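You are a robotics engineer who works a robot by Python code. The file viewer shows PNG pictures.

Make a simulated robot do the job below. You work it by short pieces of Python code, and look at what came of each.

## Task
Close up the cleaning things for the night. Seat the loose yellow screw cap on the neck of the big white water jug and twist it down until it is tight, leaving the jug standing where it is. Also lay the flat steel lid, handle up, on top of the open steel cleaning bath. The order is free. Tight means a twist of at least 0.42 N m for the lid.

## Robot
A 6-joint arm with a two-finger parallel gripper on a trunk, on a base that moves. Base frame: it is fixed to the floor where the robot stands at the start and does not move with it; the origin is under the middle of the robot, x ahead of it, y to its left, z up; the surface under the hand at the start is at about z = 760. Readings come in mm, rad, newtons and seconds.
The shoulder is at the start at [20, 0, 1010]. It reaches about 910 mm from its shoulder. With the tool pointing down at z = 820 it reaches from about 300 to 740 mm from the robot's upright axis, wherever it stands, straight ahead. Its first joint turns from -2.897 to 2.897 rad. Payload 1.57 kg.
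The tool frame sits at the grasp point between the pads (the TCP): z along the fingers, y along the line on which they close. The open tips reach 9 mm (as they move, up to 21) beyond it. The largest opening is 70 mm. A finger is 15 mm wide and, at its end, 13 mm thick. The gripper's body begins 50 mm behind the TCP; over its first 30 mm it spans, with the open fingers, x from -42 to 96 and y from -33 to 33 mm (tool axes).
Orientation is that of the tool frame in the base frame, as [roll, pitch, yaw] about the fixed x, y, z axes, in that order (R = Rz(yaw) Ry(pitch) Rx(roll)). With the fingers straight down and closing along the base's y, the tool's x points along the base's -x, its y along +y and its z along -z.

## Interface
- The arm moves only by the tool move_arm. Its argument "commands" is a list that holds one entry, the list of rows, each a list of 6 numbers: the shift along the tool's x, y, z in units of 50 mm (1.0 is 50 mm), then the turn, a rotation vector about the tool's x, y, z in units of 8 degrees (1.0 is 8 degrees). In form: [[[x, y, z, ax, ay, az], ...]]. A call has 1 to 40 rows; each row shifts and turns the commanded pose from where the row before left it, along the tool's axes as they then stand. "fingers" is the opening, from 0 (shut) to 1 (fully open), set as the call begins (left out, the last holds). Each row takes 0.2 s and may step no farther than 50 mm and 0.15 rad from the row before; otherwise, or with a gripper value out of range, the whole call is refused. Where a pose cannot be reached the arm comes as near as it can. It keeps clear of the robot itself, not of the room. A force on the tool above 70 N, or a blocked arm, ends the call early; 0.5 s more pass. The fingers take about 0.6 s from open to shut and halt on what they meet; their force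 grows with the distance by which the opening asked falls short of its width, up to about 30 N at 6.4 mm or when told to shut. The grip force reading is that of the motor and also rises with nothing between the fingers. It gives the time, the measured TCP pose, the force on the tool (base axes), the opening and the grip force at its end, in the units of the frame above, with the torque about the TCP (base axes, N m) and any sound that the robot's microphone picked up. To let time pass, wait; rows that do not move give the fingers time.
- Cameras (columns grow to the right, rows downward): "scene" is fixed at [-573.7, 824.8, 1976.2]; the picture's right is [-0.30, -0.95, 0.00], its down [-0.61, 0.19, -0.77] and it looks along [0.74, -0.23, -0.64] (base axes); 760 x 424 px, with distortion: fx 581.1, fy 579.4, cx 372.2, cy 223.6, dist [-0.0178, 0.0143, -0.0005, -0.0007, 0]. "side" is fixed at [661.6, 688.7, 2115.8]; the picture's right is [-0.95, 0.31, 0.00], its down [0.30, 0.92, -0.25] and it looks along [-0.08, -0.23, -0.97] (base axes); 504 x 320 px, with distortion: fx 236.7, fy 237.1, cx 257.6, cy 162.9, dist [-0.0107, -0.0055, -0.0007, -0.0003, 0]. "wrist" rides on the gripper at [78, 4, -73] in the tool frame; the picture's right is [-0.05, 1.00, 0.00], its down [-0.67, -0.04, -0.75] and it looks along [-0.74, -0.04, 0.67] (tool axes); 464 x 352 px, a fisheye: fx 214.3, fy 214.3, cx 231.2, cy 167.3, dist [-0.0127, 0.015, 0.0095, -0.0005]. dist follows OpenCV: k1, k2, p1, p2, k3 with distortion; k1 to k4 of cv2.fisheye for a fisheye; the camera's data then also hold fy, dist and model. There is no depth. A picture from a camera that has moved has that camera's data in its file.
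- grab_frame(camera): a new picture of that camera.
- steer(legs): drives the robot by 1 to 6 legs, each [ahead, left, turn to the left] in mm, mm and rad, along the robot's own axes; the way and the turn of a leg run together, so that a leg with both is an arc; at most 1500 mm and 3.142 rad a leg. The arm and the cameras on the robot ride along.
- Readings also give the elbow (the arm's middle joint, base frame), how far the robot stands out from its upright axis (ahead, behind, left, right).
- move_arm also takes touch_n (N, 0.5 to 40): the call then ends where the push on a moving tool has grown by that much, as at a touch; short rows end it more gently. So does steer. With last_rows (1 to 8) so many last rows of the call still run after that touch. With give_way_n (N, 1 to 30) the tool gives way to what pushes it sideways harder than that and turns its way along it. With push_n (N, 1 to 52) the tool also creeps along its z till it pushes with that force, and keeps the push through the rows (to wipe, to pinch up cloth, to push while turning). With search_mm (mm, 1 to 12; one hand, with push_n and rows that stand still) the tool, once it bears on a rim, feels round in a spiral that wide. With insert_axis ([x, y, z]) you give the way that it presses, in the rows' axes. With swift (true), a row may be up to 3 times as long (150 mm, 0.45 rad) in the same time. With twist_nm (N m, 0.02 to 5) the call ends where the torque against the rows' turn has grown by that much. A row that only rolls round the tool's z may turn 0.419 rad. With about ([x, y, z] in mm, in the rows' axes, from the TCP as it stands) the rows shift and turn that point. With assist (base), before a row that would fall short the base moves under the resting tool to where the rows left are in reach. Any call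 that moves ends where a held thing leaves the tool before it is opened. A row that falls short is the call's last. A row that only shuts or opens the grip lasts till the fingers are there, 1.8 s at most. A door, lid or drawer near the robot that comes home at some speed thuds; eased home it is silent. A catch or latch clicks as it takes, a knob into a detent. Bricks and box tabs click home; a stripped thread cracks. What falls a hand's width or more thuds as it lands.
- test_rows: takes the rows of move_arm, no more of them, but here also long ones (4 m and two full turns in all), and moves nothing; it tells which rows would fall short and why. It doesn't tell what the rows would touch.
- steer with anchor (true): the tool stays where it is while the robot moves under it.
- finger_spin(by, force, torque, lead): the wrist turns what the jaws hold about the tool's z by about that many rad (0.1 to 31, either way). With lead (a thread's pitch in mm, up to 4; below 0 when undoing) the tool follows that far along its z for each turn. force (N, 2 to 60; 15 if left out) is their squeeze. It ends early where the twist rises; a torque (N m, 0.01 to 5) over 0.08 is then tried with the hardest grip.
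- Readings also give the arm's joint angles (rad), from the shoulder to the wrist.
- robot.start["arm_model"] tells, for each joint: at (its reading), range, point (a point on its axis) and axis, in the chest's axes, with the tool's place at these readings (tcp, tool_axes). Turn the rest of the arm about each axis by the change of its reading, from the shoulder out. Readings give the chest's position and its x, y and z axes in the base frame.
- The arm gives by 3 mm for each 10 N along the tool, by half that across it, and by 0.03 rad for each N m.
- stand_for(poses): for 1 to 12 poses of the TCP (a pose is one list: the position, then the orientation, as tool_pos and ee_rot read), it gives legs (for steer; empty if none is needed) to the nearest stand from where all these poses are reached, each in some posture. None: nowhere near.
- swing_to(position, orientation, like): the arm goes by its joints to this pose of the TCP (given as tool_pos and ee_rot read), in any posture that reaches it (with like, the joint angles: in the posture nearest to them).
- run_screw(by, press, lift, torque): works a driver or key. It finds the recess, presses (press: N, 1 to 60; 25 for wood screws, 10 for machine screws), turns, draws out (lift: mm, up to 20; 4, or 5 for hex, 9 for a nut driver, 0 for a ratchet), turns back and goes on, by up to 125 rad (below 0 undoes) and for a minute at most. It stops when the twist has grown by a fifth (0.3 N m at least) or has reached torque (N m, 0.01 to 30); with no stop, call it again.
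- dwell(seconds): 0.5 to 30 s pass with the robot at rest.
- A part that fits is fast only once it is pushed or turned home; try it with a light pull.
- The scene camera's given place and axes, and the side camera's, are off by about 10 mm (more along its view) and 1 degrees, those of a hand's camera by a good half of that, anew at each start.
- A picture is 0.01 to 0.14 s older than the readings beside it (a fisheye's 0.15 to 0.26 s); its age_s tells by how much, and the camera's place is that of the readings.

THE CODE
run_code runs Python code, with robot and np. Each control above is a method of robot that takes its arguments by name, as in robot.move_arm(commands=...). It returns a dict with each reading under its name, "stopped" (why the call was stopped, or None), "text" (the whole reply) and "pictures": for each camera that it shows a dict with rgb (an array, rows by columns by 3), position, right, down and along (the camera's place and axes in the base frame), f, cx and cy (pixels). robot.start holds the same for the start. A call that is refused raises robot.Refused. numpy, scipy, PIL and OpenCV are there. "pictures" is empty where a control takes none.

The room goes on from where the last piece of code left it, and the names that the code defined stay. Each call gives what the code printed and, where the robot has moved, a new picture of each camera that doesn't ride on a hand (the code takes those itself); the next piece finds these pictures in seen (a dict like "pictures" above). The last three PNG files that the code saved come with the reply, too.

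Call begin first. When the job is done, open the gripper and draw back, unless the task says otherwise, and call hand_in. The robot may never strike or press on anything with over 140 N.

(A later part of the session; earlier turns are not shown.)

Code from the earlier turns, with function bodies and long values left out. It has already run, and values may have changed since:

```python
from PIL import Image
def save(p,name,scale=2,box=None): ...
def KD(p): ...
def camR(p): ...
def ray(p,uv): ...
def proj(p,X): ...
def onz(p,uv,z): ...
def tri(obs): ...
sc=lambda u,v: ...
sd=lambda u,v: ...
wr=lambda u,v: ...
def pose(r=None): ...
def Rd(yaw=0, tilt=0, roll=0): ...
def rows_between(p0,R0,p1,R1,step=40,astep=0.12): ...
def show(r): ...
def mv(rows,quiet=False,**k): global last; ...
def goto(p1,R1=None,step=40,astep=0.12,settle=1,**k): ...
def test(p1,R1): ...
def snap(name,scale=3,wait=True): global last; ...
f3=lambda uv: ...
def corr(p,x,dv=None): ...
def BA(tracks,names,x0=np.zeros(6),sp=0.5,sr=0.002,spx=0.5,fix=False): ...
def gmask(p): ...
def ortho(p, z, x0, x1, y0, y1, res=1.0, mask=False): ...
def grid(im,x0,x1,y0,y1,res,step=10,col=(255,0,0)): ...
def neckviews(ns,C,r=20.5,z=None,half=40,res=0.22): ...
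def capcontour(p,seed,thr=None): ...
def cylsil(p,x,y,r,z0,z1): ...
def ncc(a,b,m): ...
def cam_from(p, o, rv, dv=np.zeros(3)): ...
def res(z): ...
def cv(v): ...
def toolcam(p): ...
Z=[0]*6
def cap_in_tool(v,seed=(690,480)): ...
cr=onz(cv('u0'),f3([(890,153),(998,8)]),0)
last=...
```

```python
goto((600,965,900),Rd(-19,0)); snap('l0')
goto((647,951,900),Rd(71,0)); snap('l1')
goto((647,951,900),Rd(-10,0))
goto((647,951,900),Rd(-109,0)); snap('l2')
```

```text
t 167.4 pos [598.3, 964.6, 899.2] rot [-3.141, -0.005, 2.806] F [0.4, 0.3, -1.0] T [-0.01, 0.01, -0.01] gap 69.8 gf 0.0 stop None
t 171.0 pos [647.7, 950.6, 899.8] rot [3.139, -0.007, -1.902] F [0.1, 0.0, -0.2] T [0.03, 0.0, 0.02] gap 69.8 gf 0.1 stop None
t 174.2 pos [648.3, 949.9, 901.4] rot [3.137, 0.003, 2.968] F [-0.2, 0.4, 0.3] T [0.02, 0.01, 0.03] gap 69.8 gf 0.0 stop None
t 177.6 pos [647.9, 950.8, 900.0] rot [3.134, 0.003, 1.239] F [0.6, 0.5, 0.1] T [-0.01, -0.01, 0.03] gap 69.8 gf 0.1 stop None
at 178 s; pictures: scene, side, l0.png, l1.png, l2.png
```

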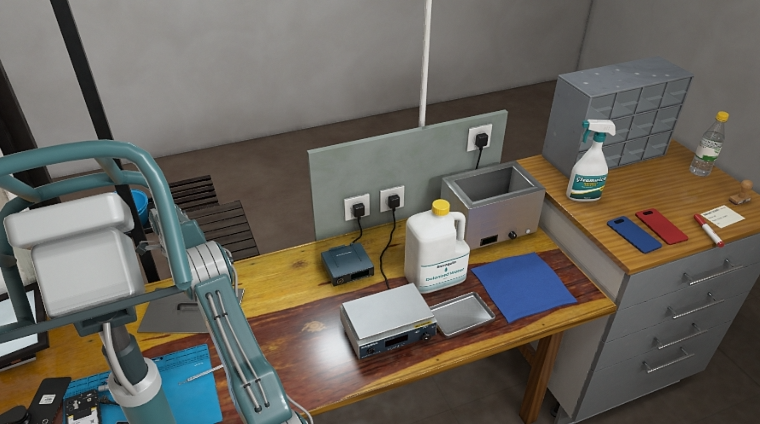

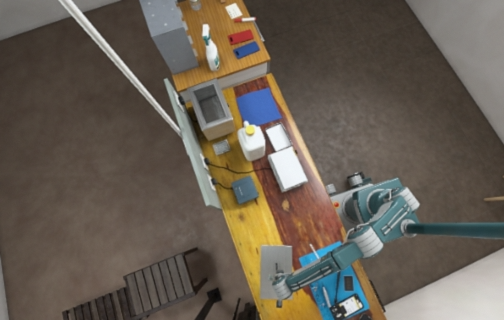

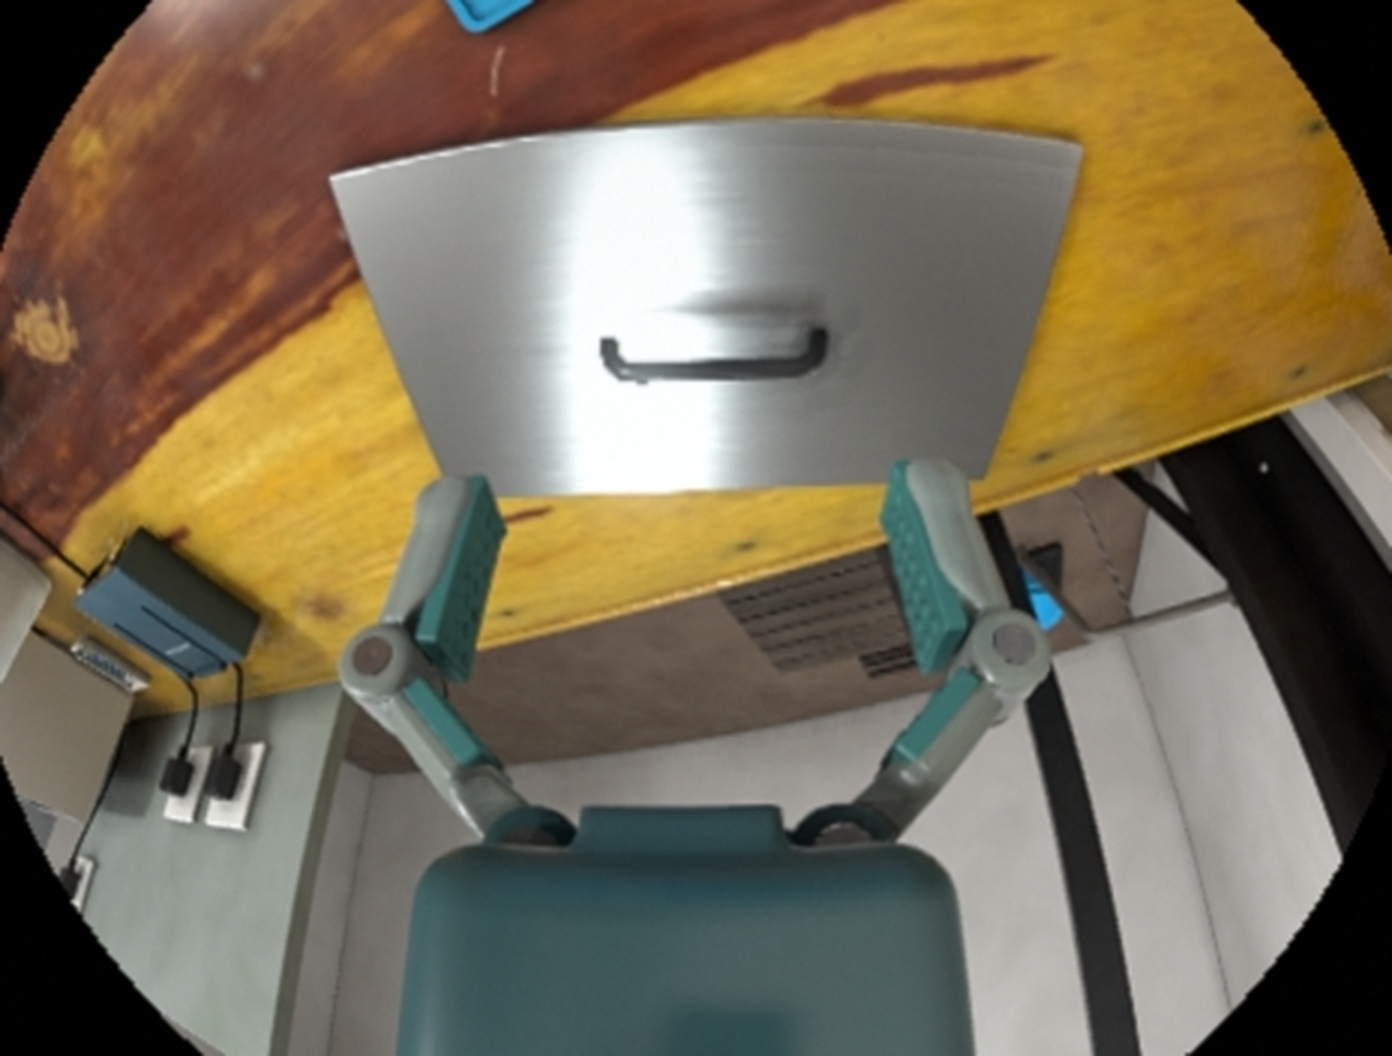

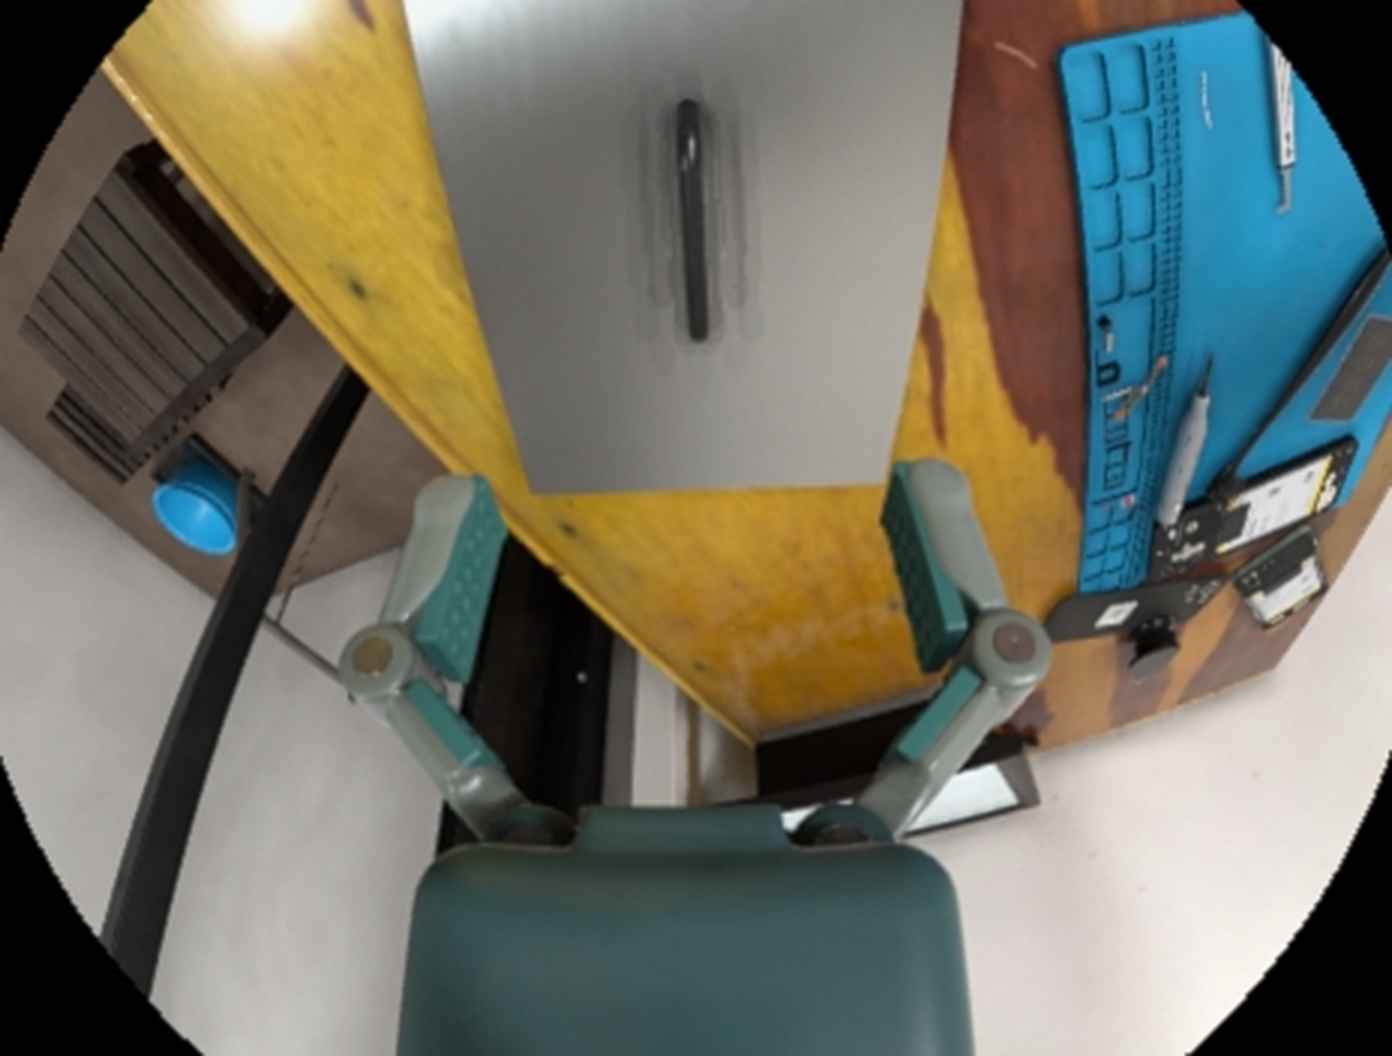

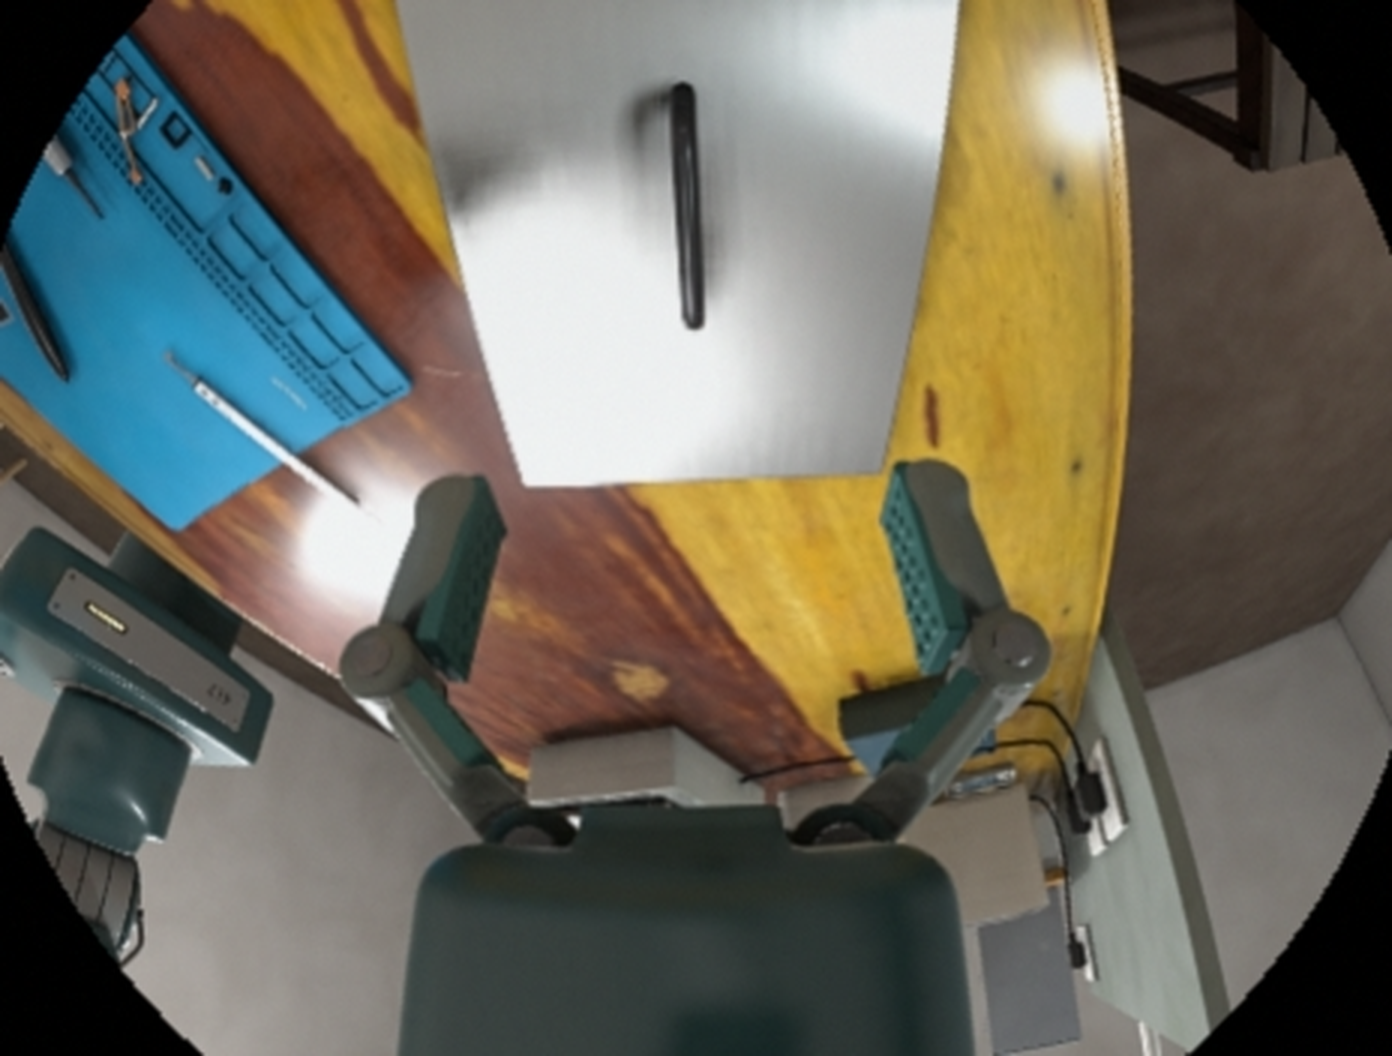

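```python
L={}
for k,o in dict(l1={'l2':(880,471),'c0':(994,396)},l2={'l0':(330,178),'l2':(524,486),'c0':(1088,254)},l3={'l0':(1083,146),'l1':(886,484),'c0':(1242,351)},l4={'l0':(985,478),'l1':(532,493),'c0':(1153,453)}).items():
    X,e=tri([(cv(v),f3(uv)) for v,uv in o.items()]); print(k,X,e,[onz(cv(v),f3(uv),763) for v,uv in o.items()]); L[k]=onz(cv(list(o)[0]),f3(list(o.values())[0]),763)
LC=np.mean(list(L.values()),0); ax=(L['l3']+L['l4']-L['l1']-L['l2'])/2; ay=(L['l1']+L['l4']-L['l2']-L['l3'])/2
print(LC,np.linalg.norm(ax),np.linalg.norm(ay),np.degrees(np.arctan2(ax[1],ax[0])),np.degrees(np.arctan2(ay[1],ay[0])))
# handle: intersect l0 rays with the lid's mid plane
n=ay/np.linalg.norm(ay); a=ax/np.linalg.norm(ax); p=cv('l0')
for uv in [(608,340),(820,329),(630,373),(715,361),(715,380),(800,368)]:
    d=ray(p,f3(uv)); X=p['position']+d*((LC-p['position'])@n)/(d@n); print(uv,X,(X-LC)@a)
for v,uvs in {'l1':[(688,155),(698,335),(680,230),(704,230)],'l2':[(684,140),(694,324),(676,220),(701,220)]}.items():
    X=onz(cv(v),f3(uvs),787); print(v,(X-LC)@a,(X-LC)@n)
```

```text
l1 [684.13 802.93 764.11] [[0.5, 0.2], [0.1, -0.2]] [array([683.5 , 802.39, 763.  ]), array([685.96, 803.49, 763.  ])]
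l2 [526.09 856.46 764.5 ] [[-0.4, -0.8], [0.7, -0.1], [0.2, 0.1]] [array([527.18, 855.28, 763.  ]), array([523.91, 855.45, 763.  ]), array([526.44, 856.9 , 763.  ])]
l3 [ 611.61 1102.39  764.55] [[0.1, 0.3], [-0.3, -0.8], [0.3, 0.1]] [array([ 611.97, 1103.12,  763.  ]), array([ 611.51, 1106.02,  763.  ]), array([ 612.41, 1102.5 ,  763.  ])]
l4 [ 770.62 1050.12  760.74] [[0.1, -0.4], [0.9, -0.8], [-0.1, 0.7]] [array([ 768.7 , 1049.32,  763.  ]), array([ 771.17, 1049.12,  763.  ]), array([ 765.17, 1046.23,  763.  ])]
[647.84 952.53 763.  ] 261.5811859124303 165.364410188688 71.03912190604969 -18.818908643603503
(608, 340) [634.74 914.11 762.39] -40.59033007946926
(820, 329) [660.9  990.86 760.45] 40.499504419290105
(630, 373) [638.05 923.82 784.84] -30.325520078421235
(715, 361) [647.76 952.31 780.01] -0.23577033826362154
(715, 380) [647.67 952.05 791.32] -0.5081518017514471
(800, 368) [657.35 980.44 785.77] 29.488785598260133
l1 [-30.37  32.5   -6.31  -5.94] [ 0.67  0.98  4.46 -2.74]
l2 [ 30.18 -32.93   4.91   4.53] [ 0.05 -0.26 -3.74  3.65]
at 178 s; pictures: none, as the robot has not moved
```

```python
goto((647.9,952.6,830),Rd(-109),fingers=0.45,step=25)
goto((647.9,952.6,791),Rd(-109),step=3,touch_n=4); snap('l3')
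print(last['text'])
```

```text
t 179.2 pos [647.7, 952.3, 829.4] rot [-3.134, -0.003, 1.242] F [-0.5, 0.4, -0.3] T [0.02, 0.03, 0.03] gap 31.9 gf 0.0 stop None
t 182.2 pos [646.3, 952.5, 791.0] rot [-3.141, 0.0, 1.242] F [-0.4, -0.2, 0.4] T [-0.02, 0.05, 0.03] gap 31.9 gf 0.1 stop None
t: 182.7
tool_pos: [646.3, 952.5, 791.0]
ee_rot: [-3.141, 0.0, 1.242]
contact_force: [-0.4, 0.1, 0.4]
mean force: [0.13, -0.34, 0.27]
wrist_torque: [-0.02, 0.01, 0.01]
finger_gap: 31.9
grasp_force: 0.0
joint angles: [-0.234, 1.075, 0.0, 1.075, 0.0, 0.988, 2.133]
elbow: [336.9, 878.5, 1148.3]
robot x, y, heading: [-13.5, 798.8, 0.001]
stands out: [713.0, 338.0, 320.0, 320.0]
chest position: [-12.3, 803.3, 1009.4]
chest axes: [[1.0, -0.0018, -0.0019], [0.0018, 1.0, -0.0014], [0.0019, 0.0014, 1.0]]
at 183 s; pictures: scene, side, l3.png
```

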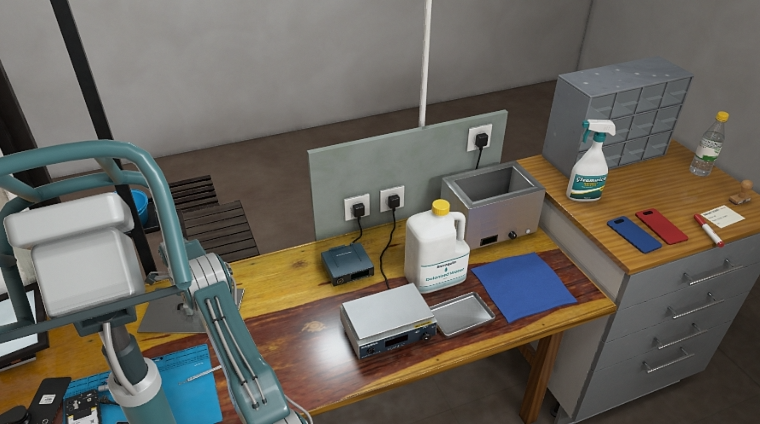

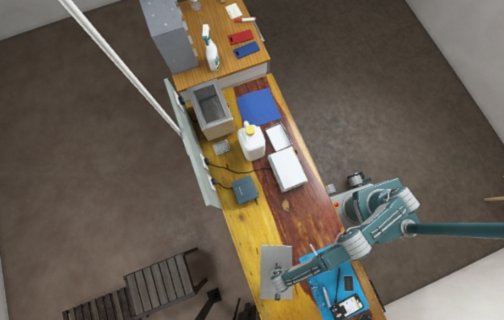

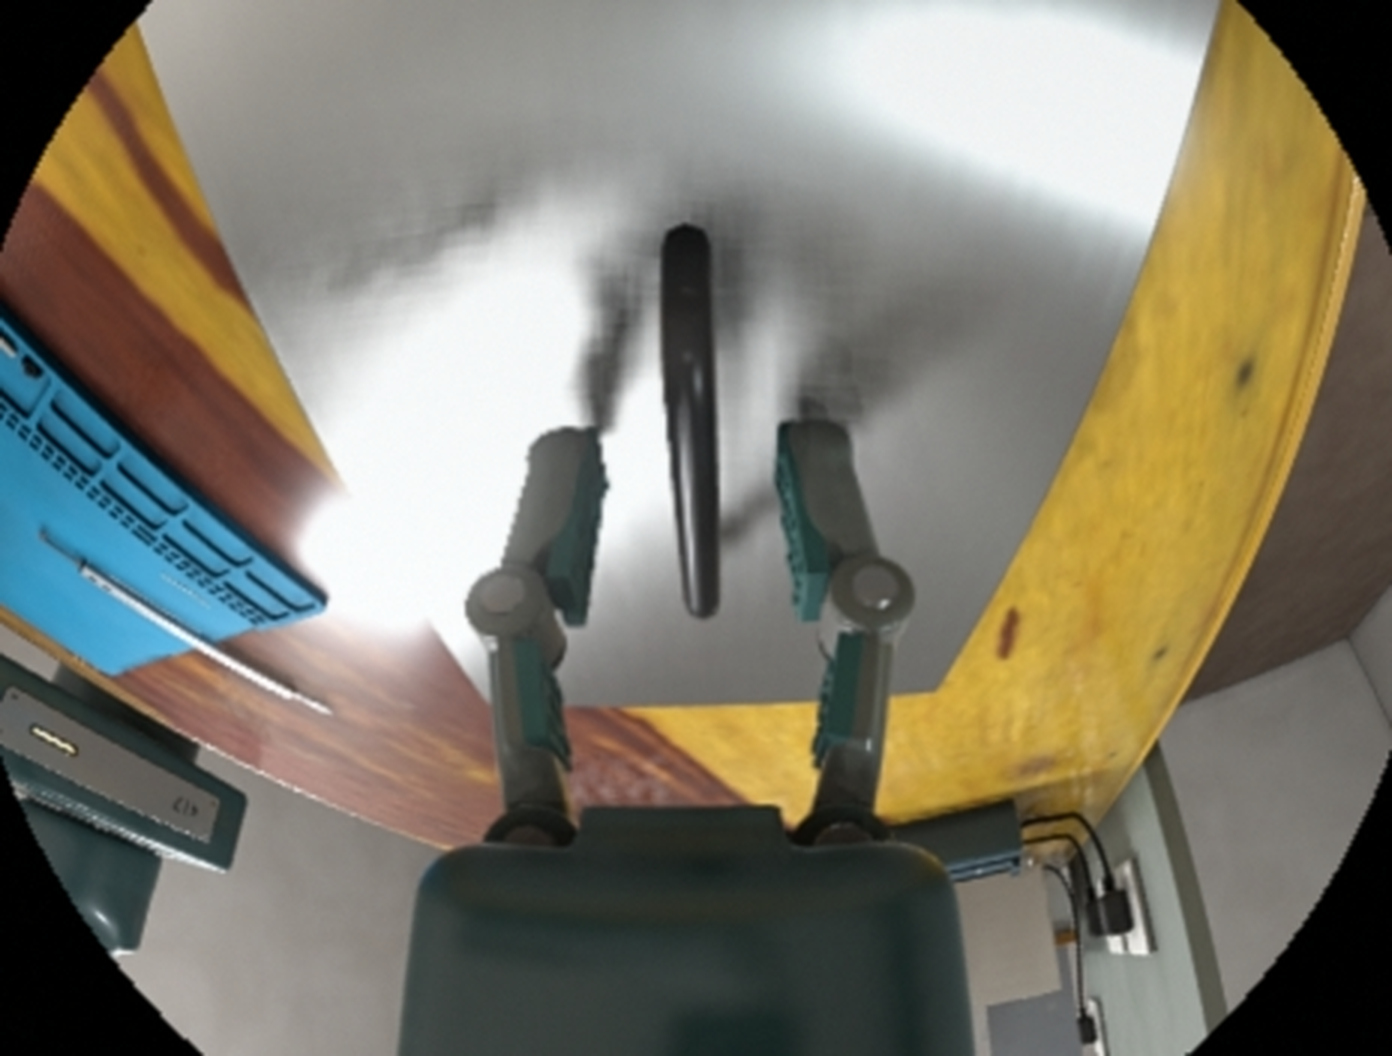

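```python
mv([Z]*3,fingers=0.2)
mv([Z]*5,fingers=0.0); snap('l4')
PG,RG=pose()
goto(PG+[0,0,15],step=3); 
goto(PG+[0,0,60],step=10); snap('l5'); print(last['text'])
```

```text
t 183.7 pos [645.3, 953.1, 789.1] rot [-3.141, 0.002, 1.242] F [0.2, -1.0, -0.9] T [0.0, 0.0, 0.01] gap 14.2 gf 0.1 stop None
t 185.1 pos [645.4, 953.1, 789.3] rot [-3.14, 0.004, 1.24] F [-0.3, 0.3, 0.9] T [0.0, -0.01, 0.03] gap 6.9 gf 29.6 stop None
t 186.9 pos [645.9, 953.1, 807.4] rot [-3.14, 0.002, 1.24] F [0.9, -0.8, 0.4] T [-0.01, -0.02, 0.02] gap 8.6 gf 0.1 stop None
t 188.6 pos [645.3, 954.9, 842.5] rot [-3.14, 0.004, 1.24] F [-0.1, -0.1, 0.3] T [0.01, -0.01, -0.01] gap 0.0 gf 24.5 stop stopped in row 6: the held thing left the tool; the commanded pose is now the measured one
t: 189.2
tool_pos: [645.3, 954.9, 842.5]
ee_rot: [-3.14, 0.004, 1.24]
contact_force: [0.0, 0.2, 0.7]
mean force: [0.22, 0.04, -0.41]
wrist_torque: [0.05, -0.04, -0.04]
finger_gap: 0.0
grasp_force: 24.9
joint angles: [-0.236, 0.993, 0.0, 1.08, -0.002, 1.068, 2.135]
elbow: [321.6, 875.6, 1173.8]
robot x, y, heading: [-13.5, 798.8, 0.001]
stands out: [711.0, 338.0, 320.0, 320.0]
chest position: [-12.3, 803.3, 1009.4]
chest axes: [[1.0, -0.0018, -0.0018], [0.0018, 1.0, -0.0014], [0.0019, 0.0014, 1.0]]
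at 189 s; pictures: scene, side, l4.png, l5.png
```

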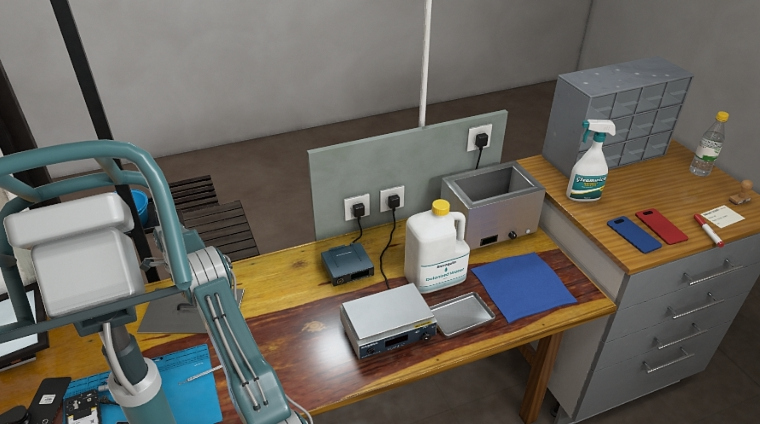

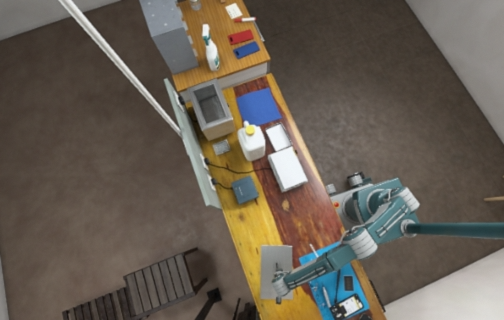

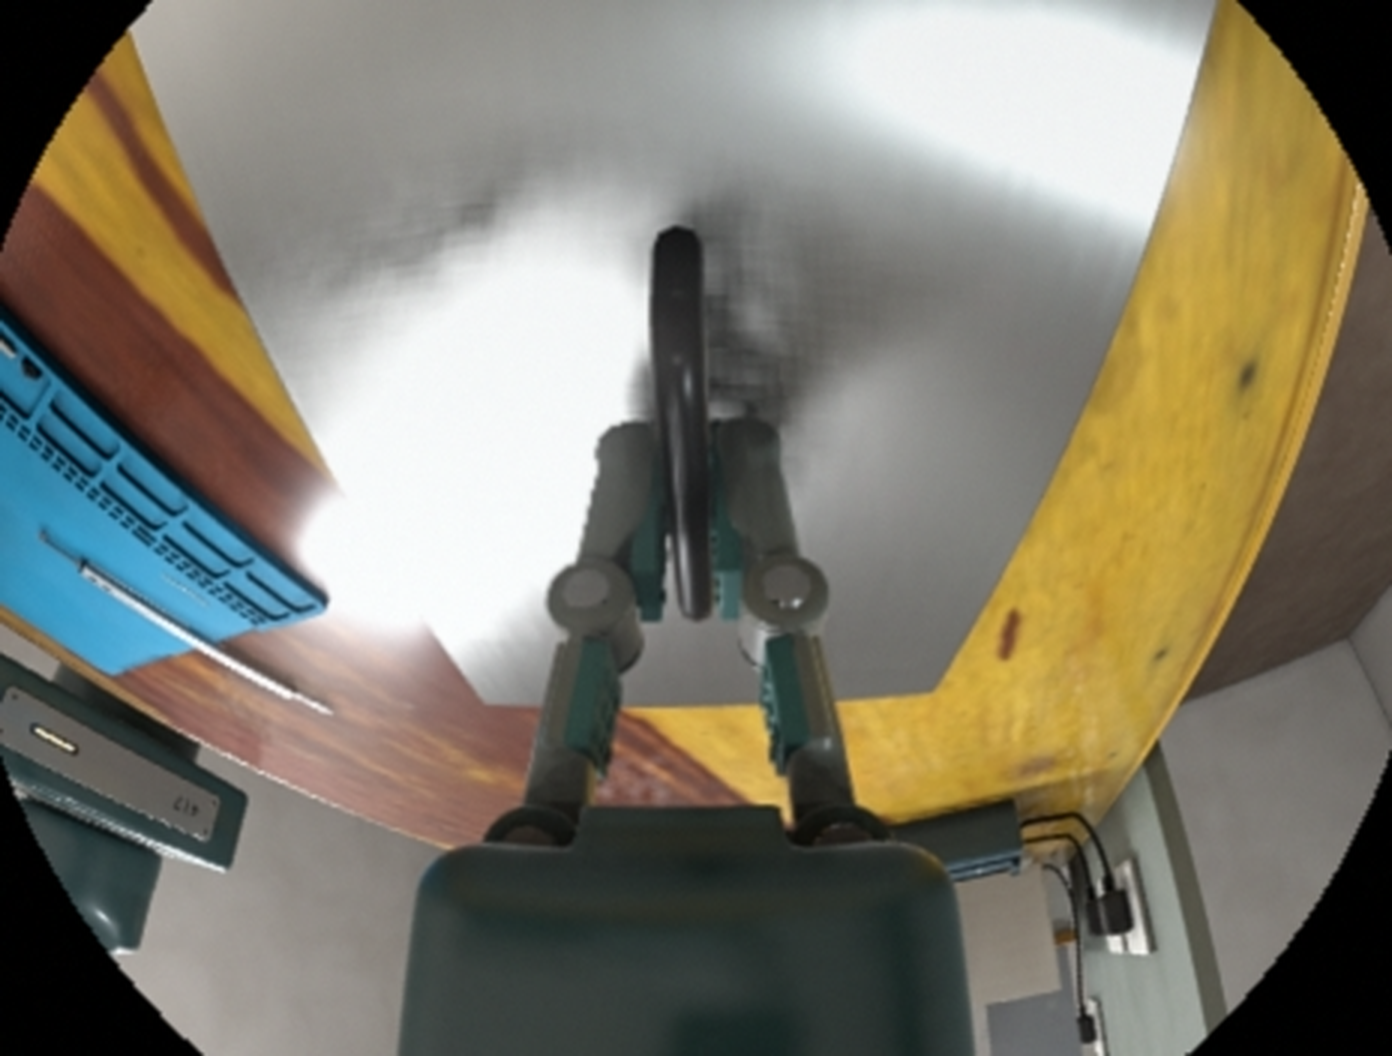

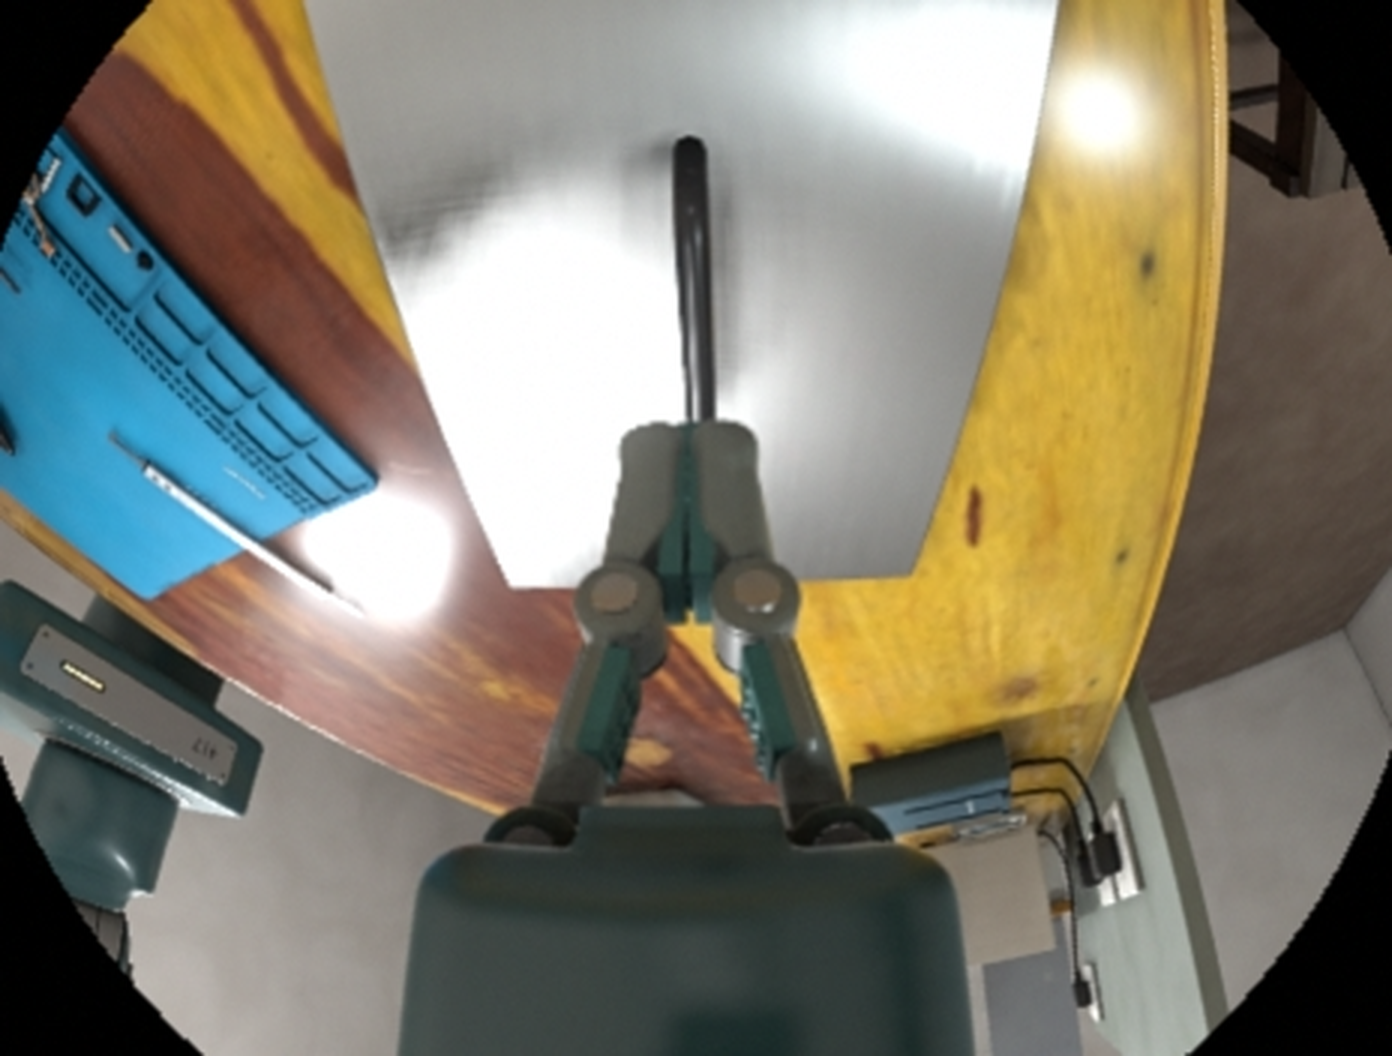

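```python
def lid_from(v,uvs,z=763.5):
    X=onz(cv(v),f3(uvs),z); m=X.mean(0); d=X[1]-X[0]; d/=np.linalg.norm(d); print(v,X,np.linalg.norm(X[1]-X[0]),np.degrees(np.arctan2(d[1],d[0])),m+130.7*np.array([-d[1],d[0],0]))
lid_from('l2',[(524,486),(880,471)])
lid_from('l4',[(482,704),(932,691)])
lid_from('l5',[(510,587),(913,574)])
mv([Z]*3,fingers=0.45)
goto((647.0,952.9,800),Rd(-109),step=15)
goto((647.0,952.9,789),Rd(-109),step=2,touch_n=4); snap('l6')
```

```text
l2 [[524.28 855.88 763.5 ]
 [683.49 802.94 763.5 ]] 167.77215665465192 -18.39168468387422 [645.12 953.43 763.5 ]
l4 [[518.41 853.2  763.5 ]
 [681.02 801.8  763.5 ]] 170.54376262332104 -17.54130194197089 [639.11 952.12 763.5 ]
l5 [[522.42 855.45 763.5 ]
 [682.93 802.44 763.5 ]] 169.0426106289841 -18.276178175735655 [643.66 953.05 763.5 ]
t 190.3 pos [645.0, 955.1, 842.7] rot [-3.139, 0.004, 1.24] F [0.2, 0.7, -0.6] T [-0.01, -0.03, 0.02] gap 32.1 gf 0.0 stop None
t 191.4 pos [647.9, 951.1, 800.7] rot [3.137, -0.002, 1.242] F [0.2, -0.5, 0.3] T [-0.01, -0.04, 0.02] gap 32.1 gf 0.0 stop None
t 193.0 pos [645.5, 953.7, 788.9] rot [-3.139, -0.003, 1.241] F [0.1, -0.2, -0.7] T [0.01, 0.01, -0.03] gap 32.1 gf 0.2 stop None
at 194 s; pictures: scene, side, l6.png
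```

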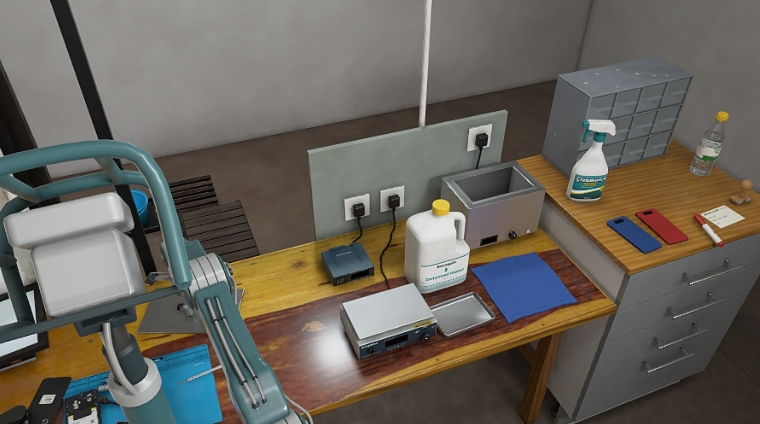

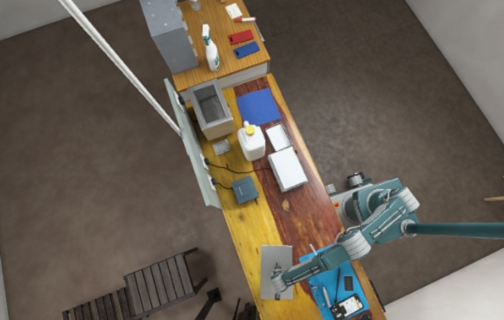

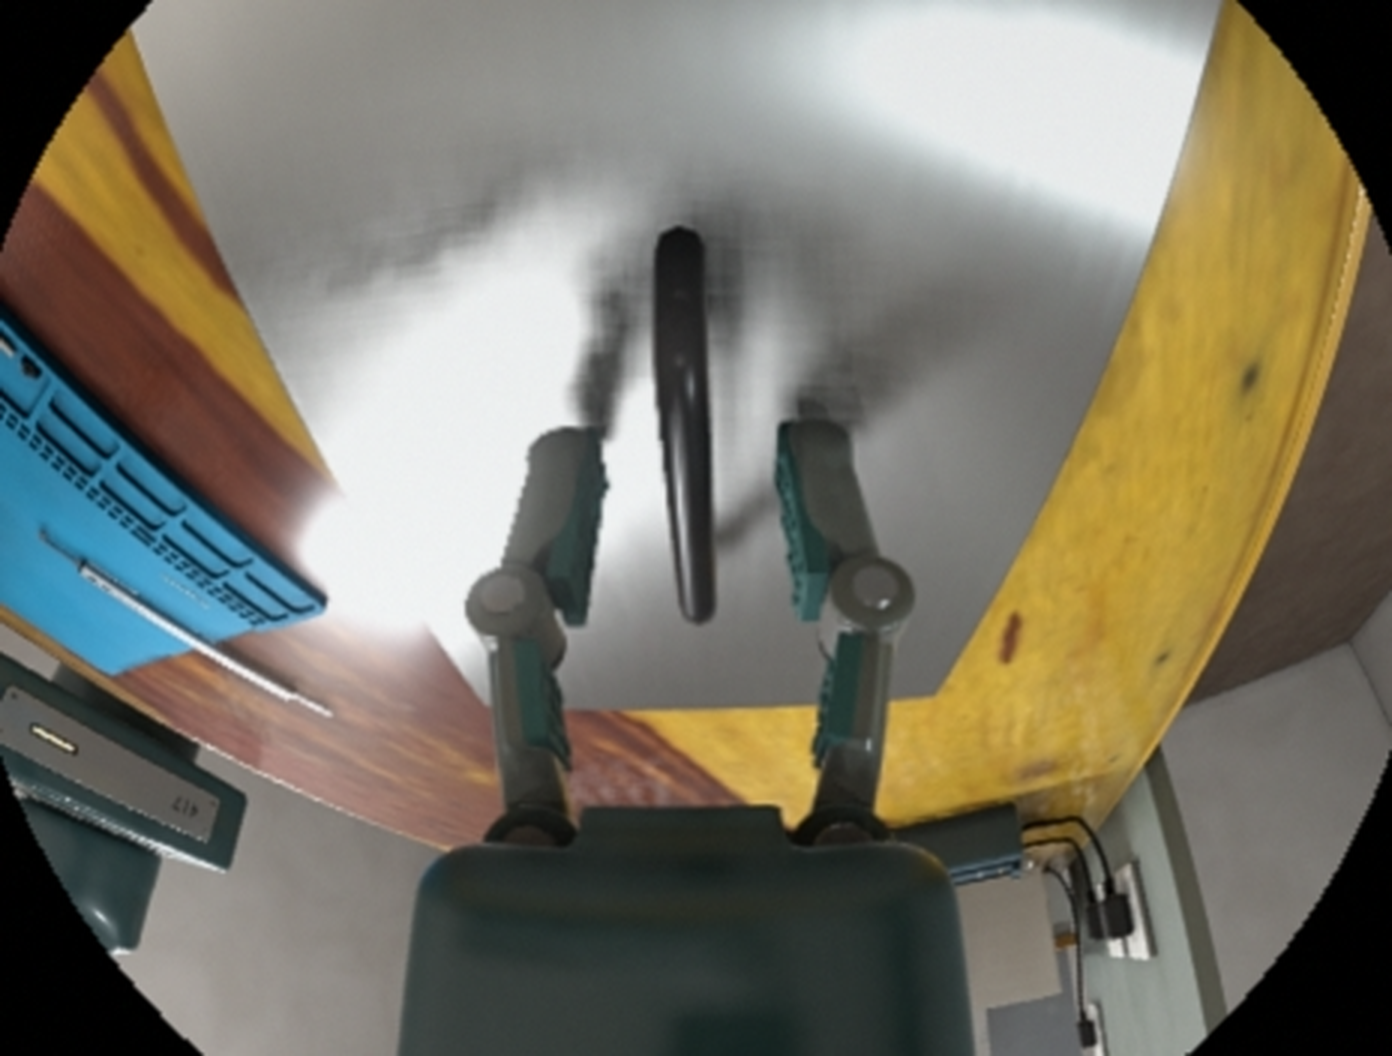

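```python
mv([Z]*3,fingers=0.2)
mv([Z]*6,fingers=0.0)
last=robot.dwell(seconds=1.0); show(last)
snap('l7'); PG,RG=pose()
for i in range(6):
    r=mv([[0,0,-3/50,0,0,0],Z,Z]); print('   mean',r.get('mean force'))
    if r['grasp_force']<20 or r['stopped']: break
snap('l8'); print(last['text'])
```

```text
t 194.5 pos [646.0, 953.6, 788.9] rot [-3.136, 0.0, 1.232] F [-0.2, 0.9, -0.4] T [0.02, 0.02, -0.02] gap 13.8 gf 0.0 stop None
t 196.1 pos [645.7, 953.6, 789.1] rot [-3.138, 0.002, 1.233] F [0.0, -0.2, -1.0] T [0.02, -0.01, 0.05] gap 7.5 gf 30.0 stop None
t 197.1 pos [645.7, 953.7, 789.1] rot [-3.138, 0.002, 1.233] F [0.7, -0.5, 0.3] T [-0.03, 0.02, 0.01] gap 7.5 gf 30.1 stop None
t 198.3 pos [646.2, 953.6, 791.2] rot [-3.137, 0.003, 1.234] F [-0.4, -0.5, -1.8] T [0.0, 0.0, 0.0] gap 7.0 gf 29.5 stop None
   mean [0.12, 0.11, -1.95]
t 199.2 pos [646.2, 953.7, 795.6] rot [-3.137, 0.003, 1.234] F [0.7, -0.8, -1.9] T [-0.03, -0.01, -0.01] gap 7.0 gf 30.1 stop None
   mean [-0.15, 0.19, -1.83]
t 199.9 pos [647.7, 953.7, 798.9] rot [-3.137, 0.003, 1.234] F [0.5, 0.9, -2.0] T [0.0, 0.0, 0.0] gap 7.0 gf 29.9 stop None
   mean [0.09, 0.13, -1.85]
t 200.6 pos [646.2, 953.8, 801.3] rot [-3.137, 0.003, 1.234] F [0.0, -0.4, -1.6] T [0.01, 0.01, 0.02] gap 7.0 gf 29.8 stop None
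   mean [-0.39, -0.06, -1.99]
t 201.3 pos [646.6, 952.7, 805.0] rot [-3.137, 0.003, 1.234] F [0.3, 0.2, -1.2] T [0.02, -0.02, -0.03] gap 7.0 gf 30.0 stop None
   mean [0.47, -0.25, -1.72]
t 202.0 pos [647.0, 952.6, 806.4] rot [-3.137, 0.003, 1.234] F [0.2, 0.1, -1.9] T [0.03, 0.02, 0.0] gap 7.0 gf 29.9 stop None
   mean [0.29, 0.0, -1.95]
t: 202.5
tool_pos: [647.0, 952.6, 806.3]
ee_rot: [-3.137, 0.003, 1.234]
contact_force: [0.2, -0.6, -2.0]
mean force: [0.27, 0.13, -1.99]
wrist_torque: [-0.03, 0.01, 0.0]
finger_gap: 7.0
grasp_force: 30.0
joint angles: [-0.234, 1.052, 0.0, 1.07, 0.003, 1.021, 2.138]
elbow: [330.3, 876.7, 1155.0]
robot x, y, heading: [-13.5, 798.8, 0.001]
stands out: [714.0, 338.0, 320.0, 320.0]
chest position: [-12.2, 803.4, 1009.4]
chest axes: [[1.0, -0.0018, -0.002], [0.0018, 1.0, -0.0014], [0.002, 0.0014, 1.0]]
at 203 s; pictures: scene, side, l7.png, l8.png
```

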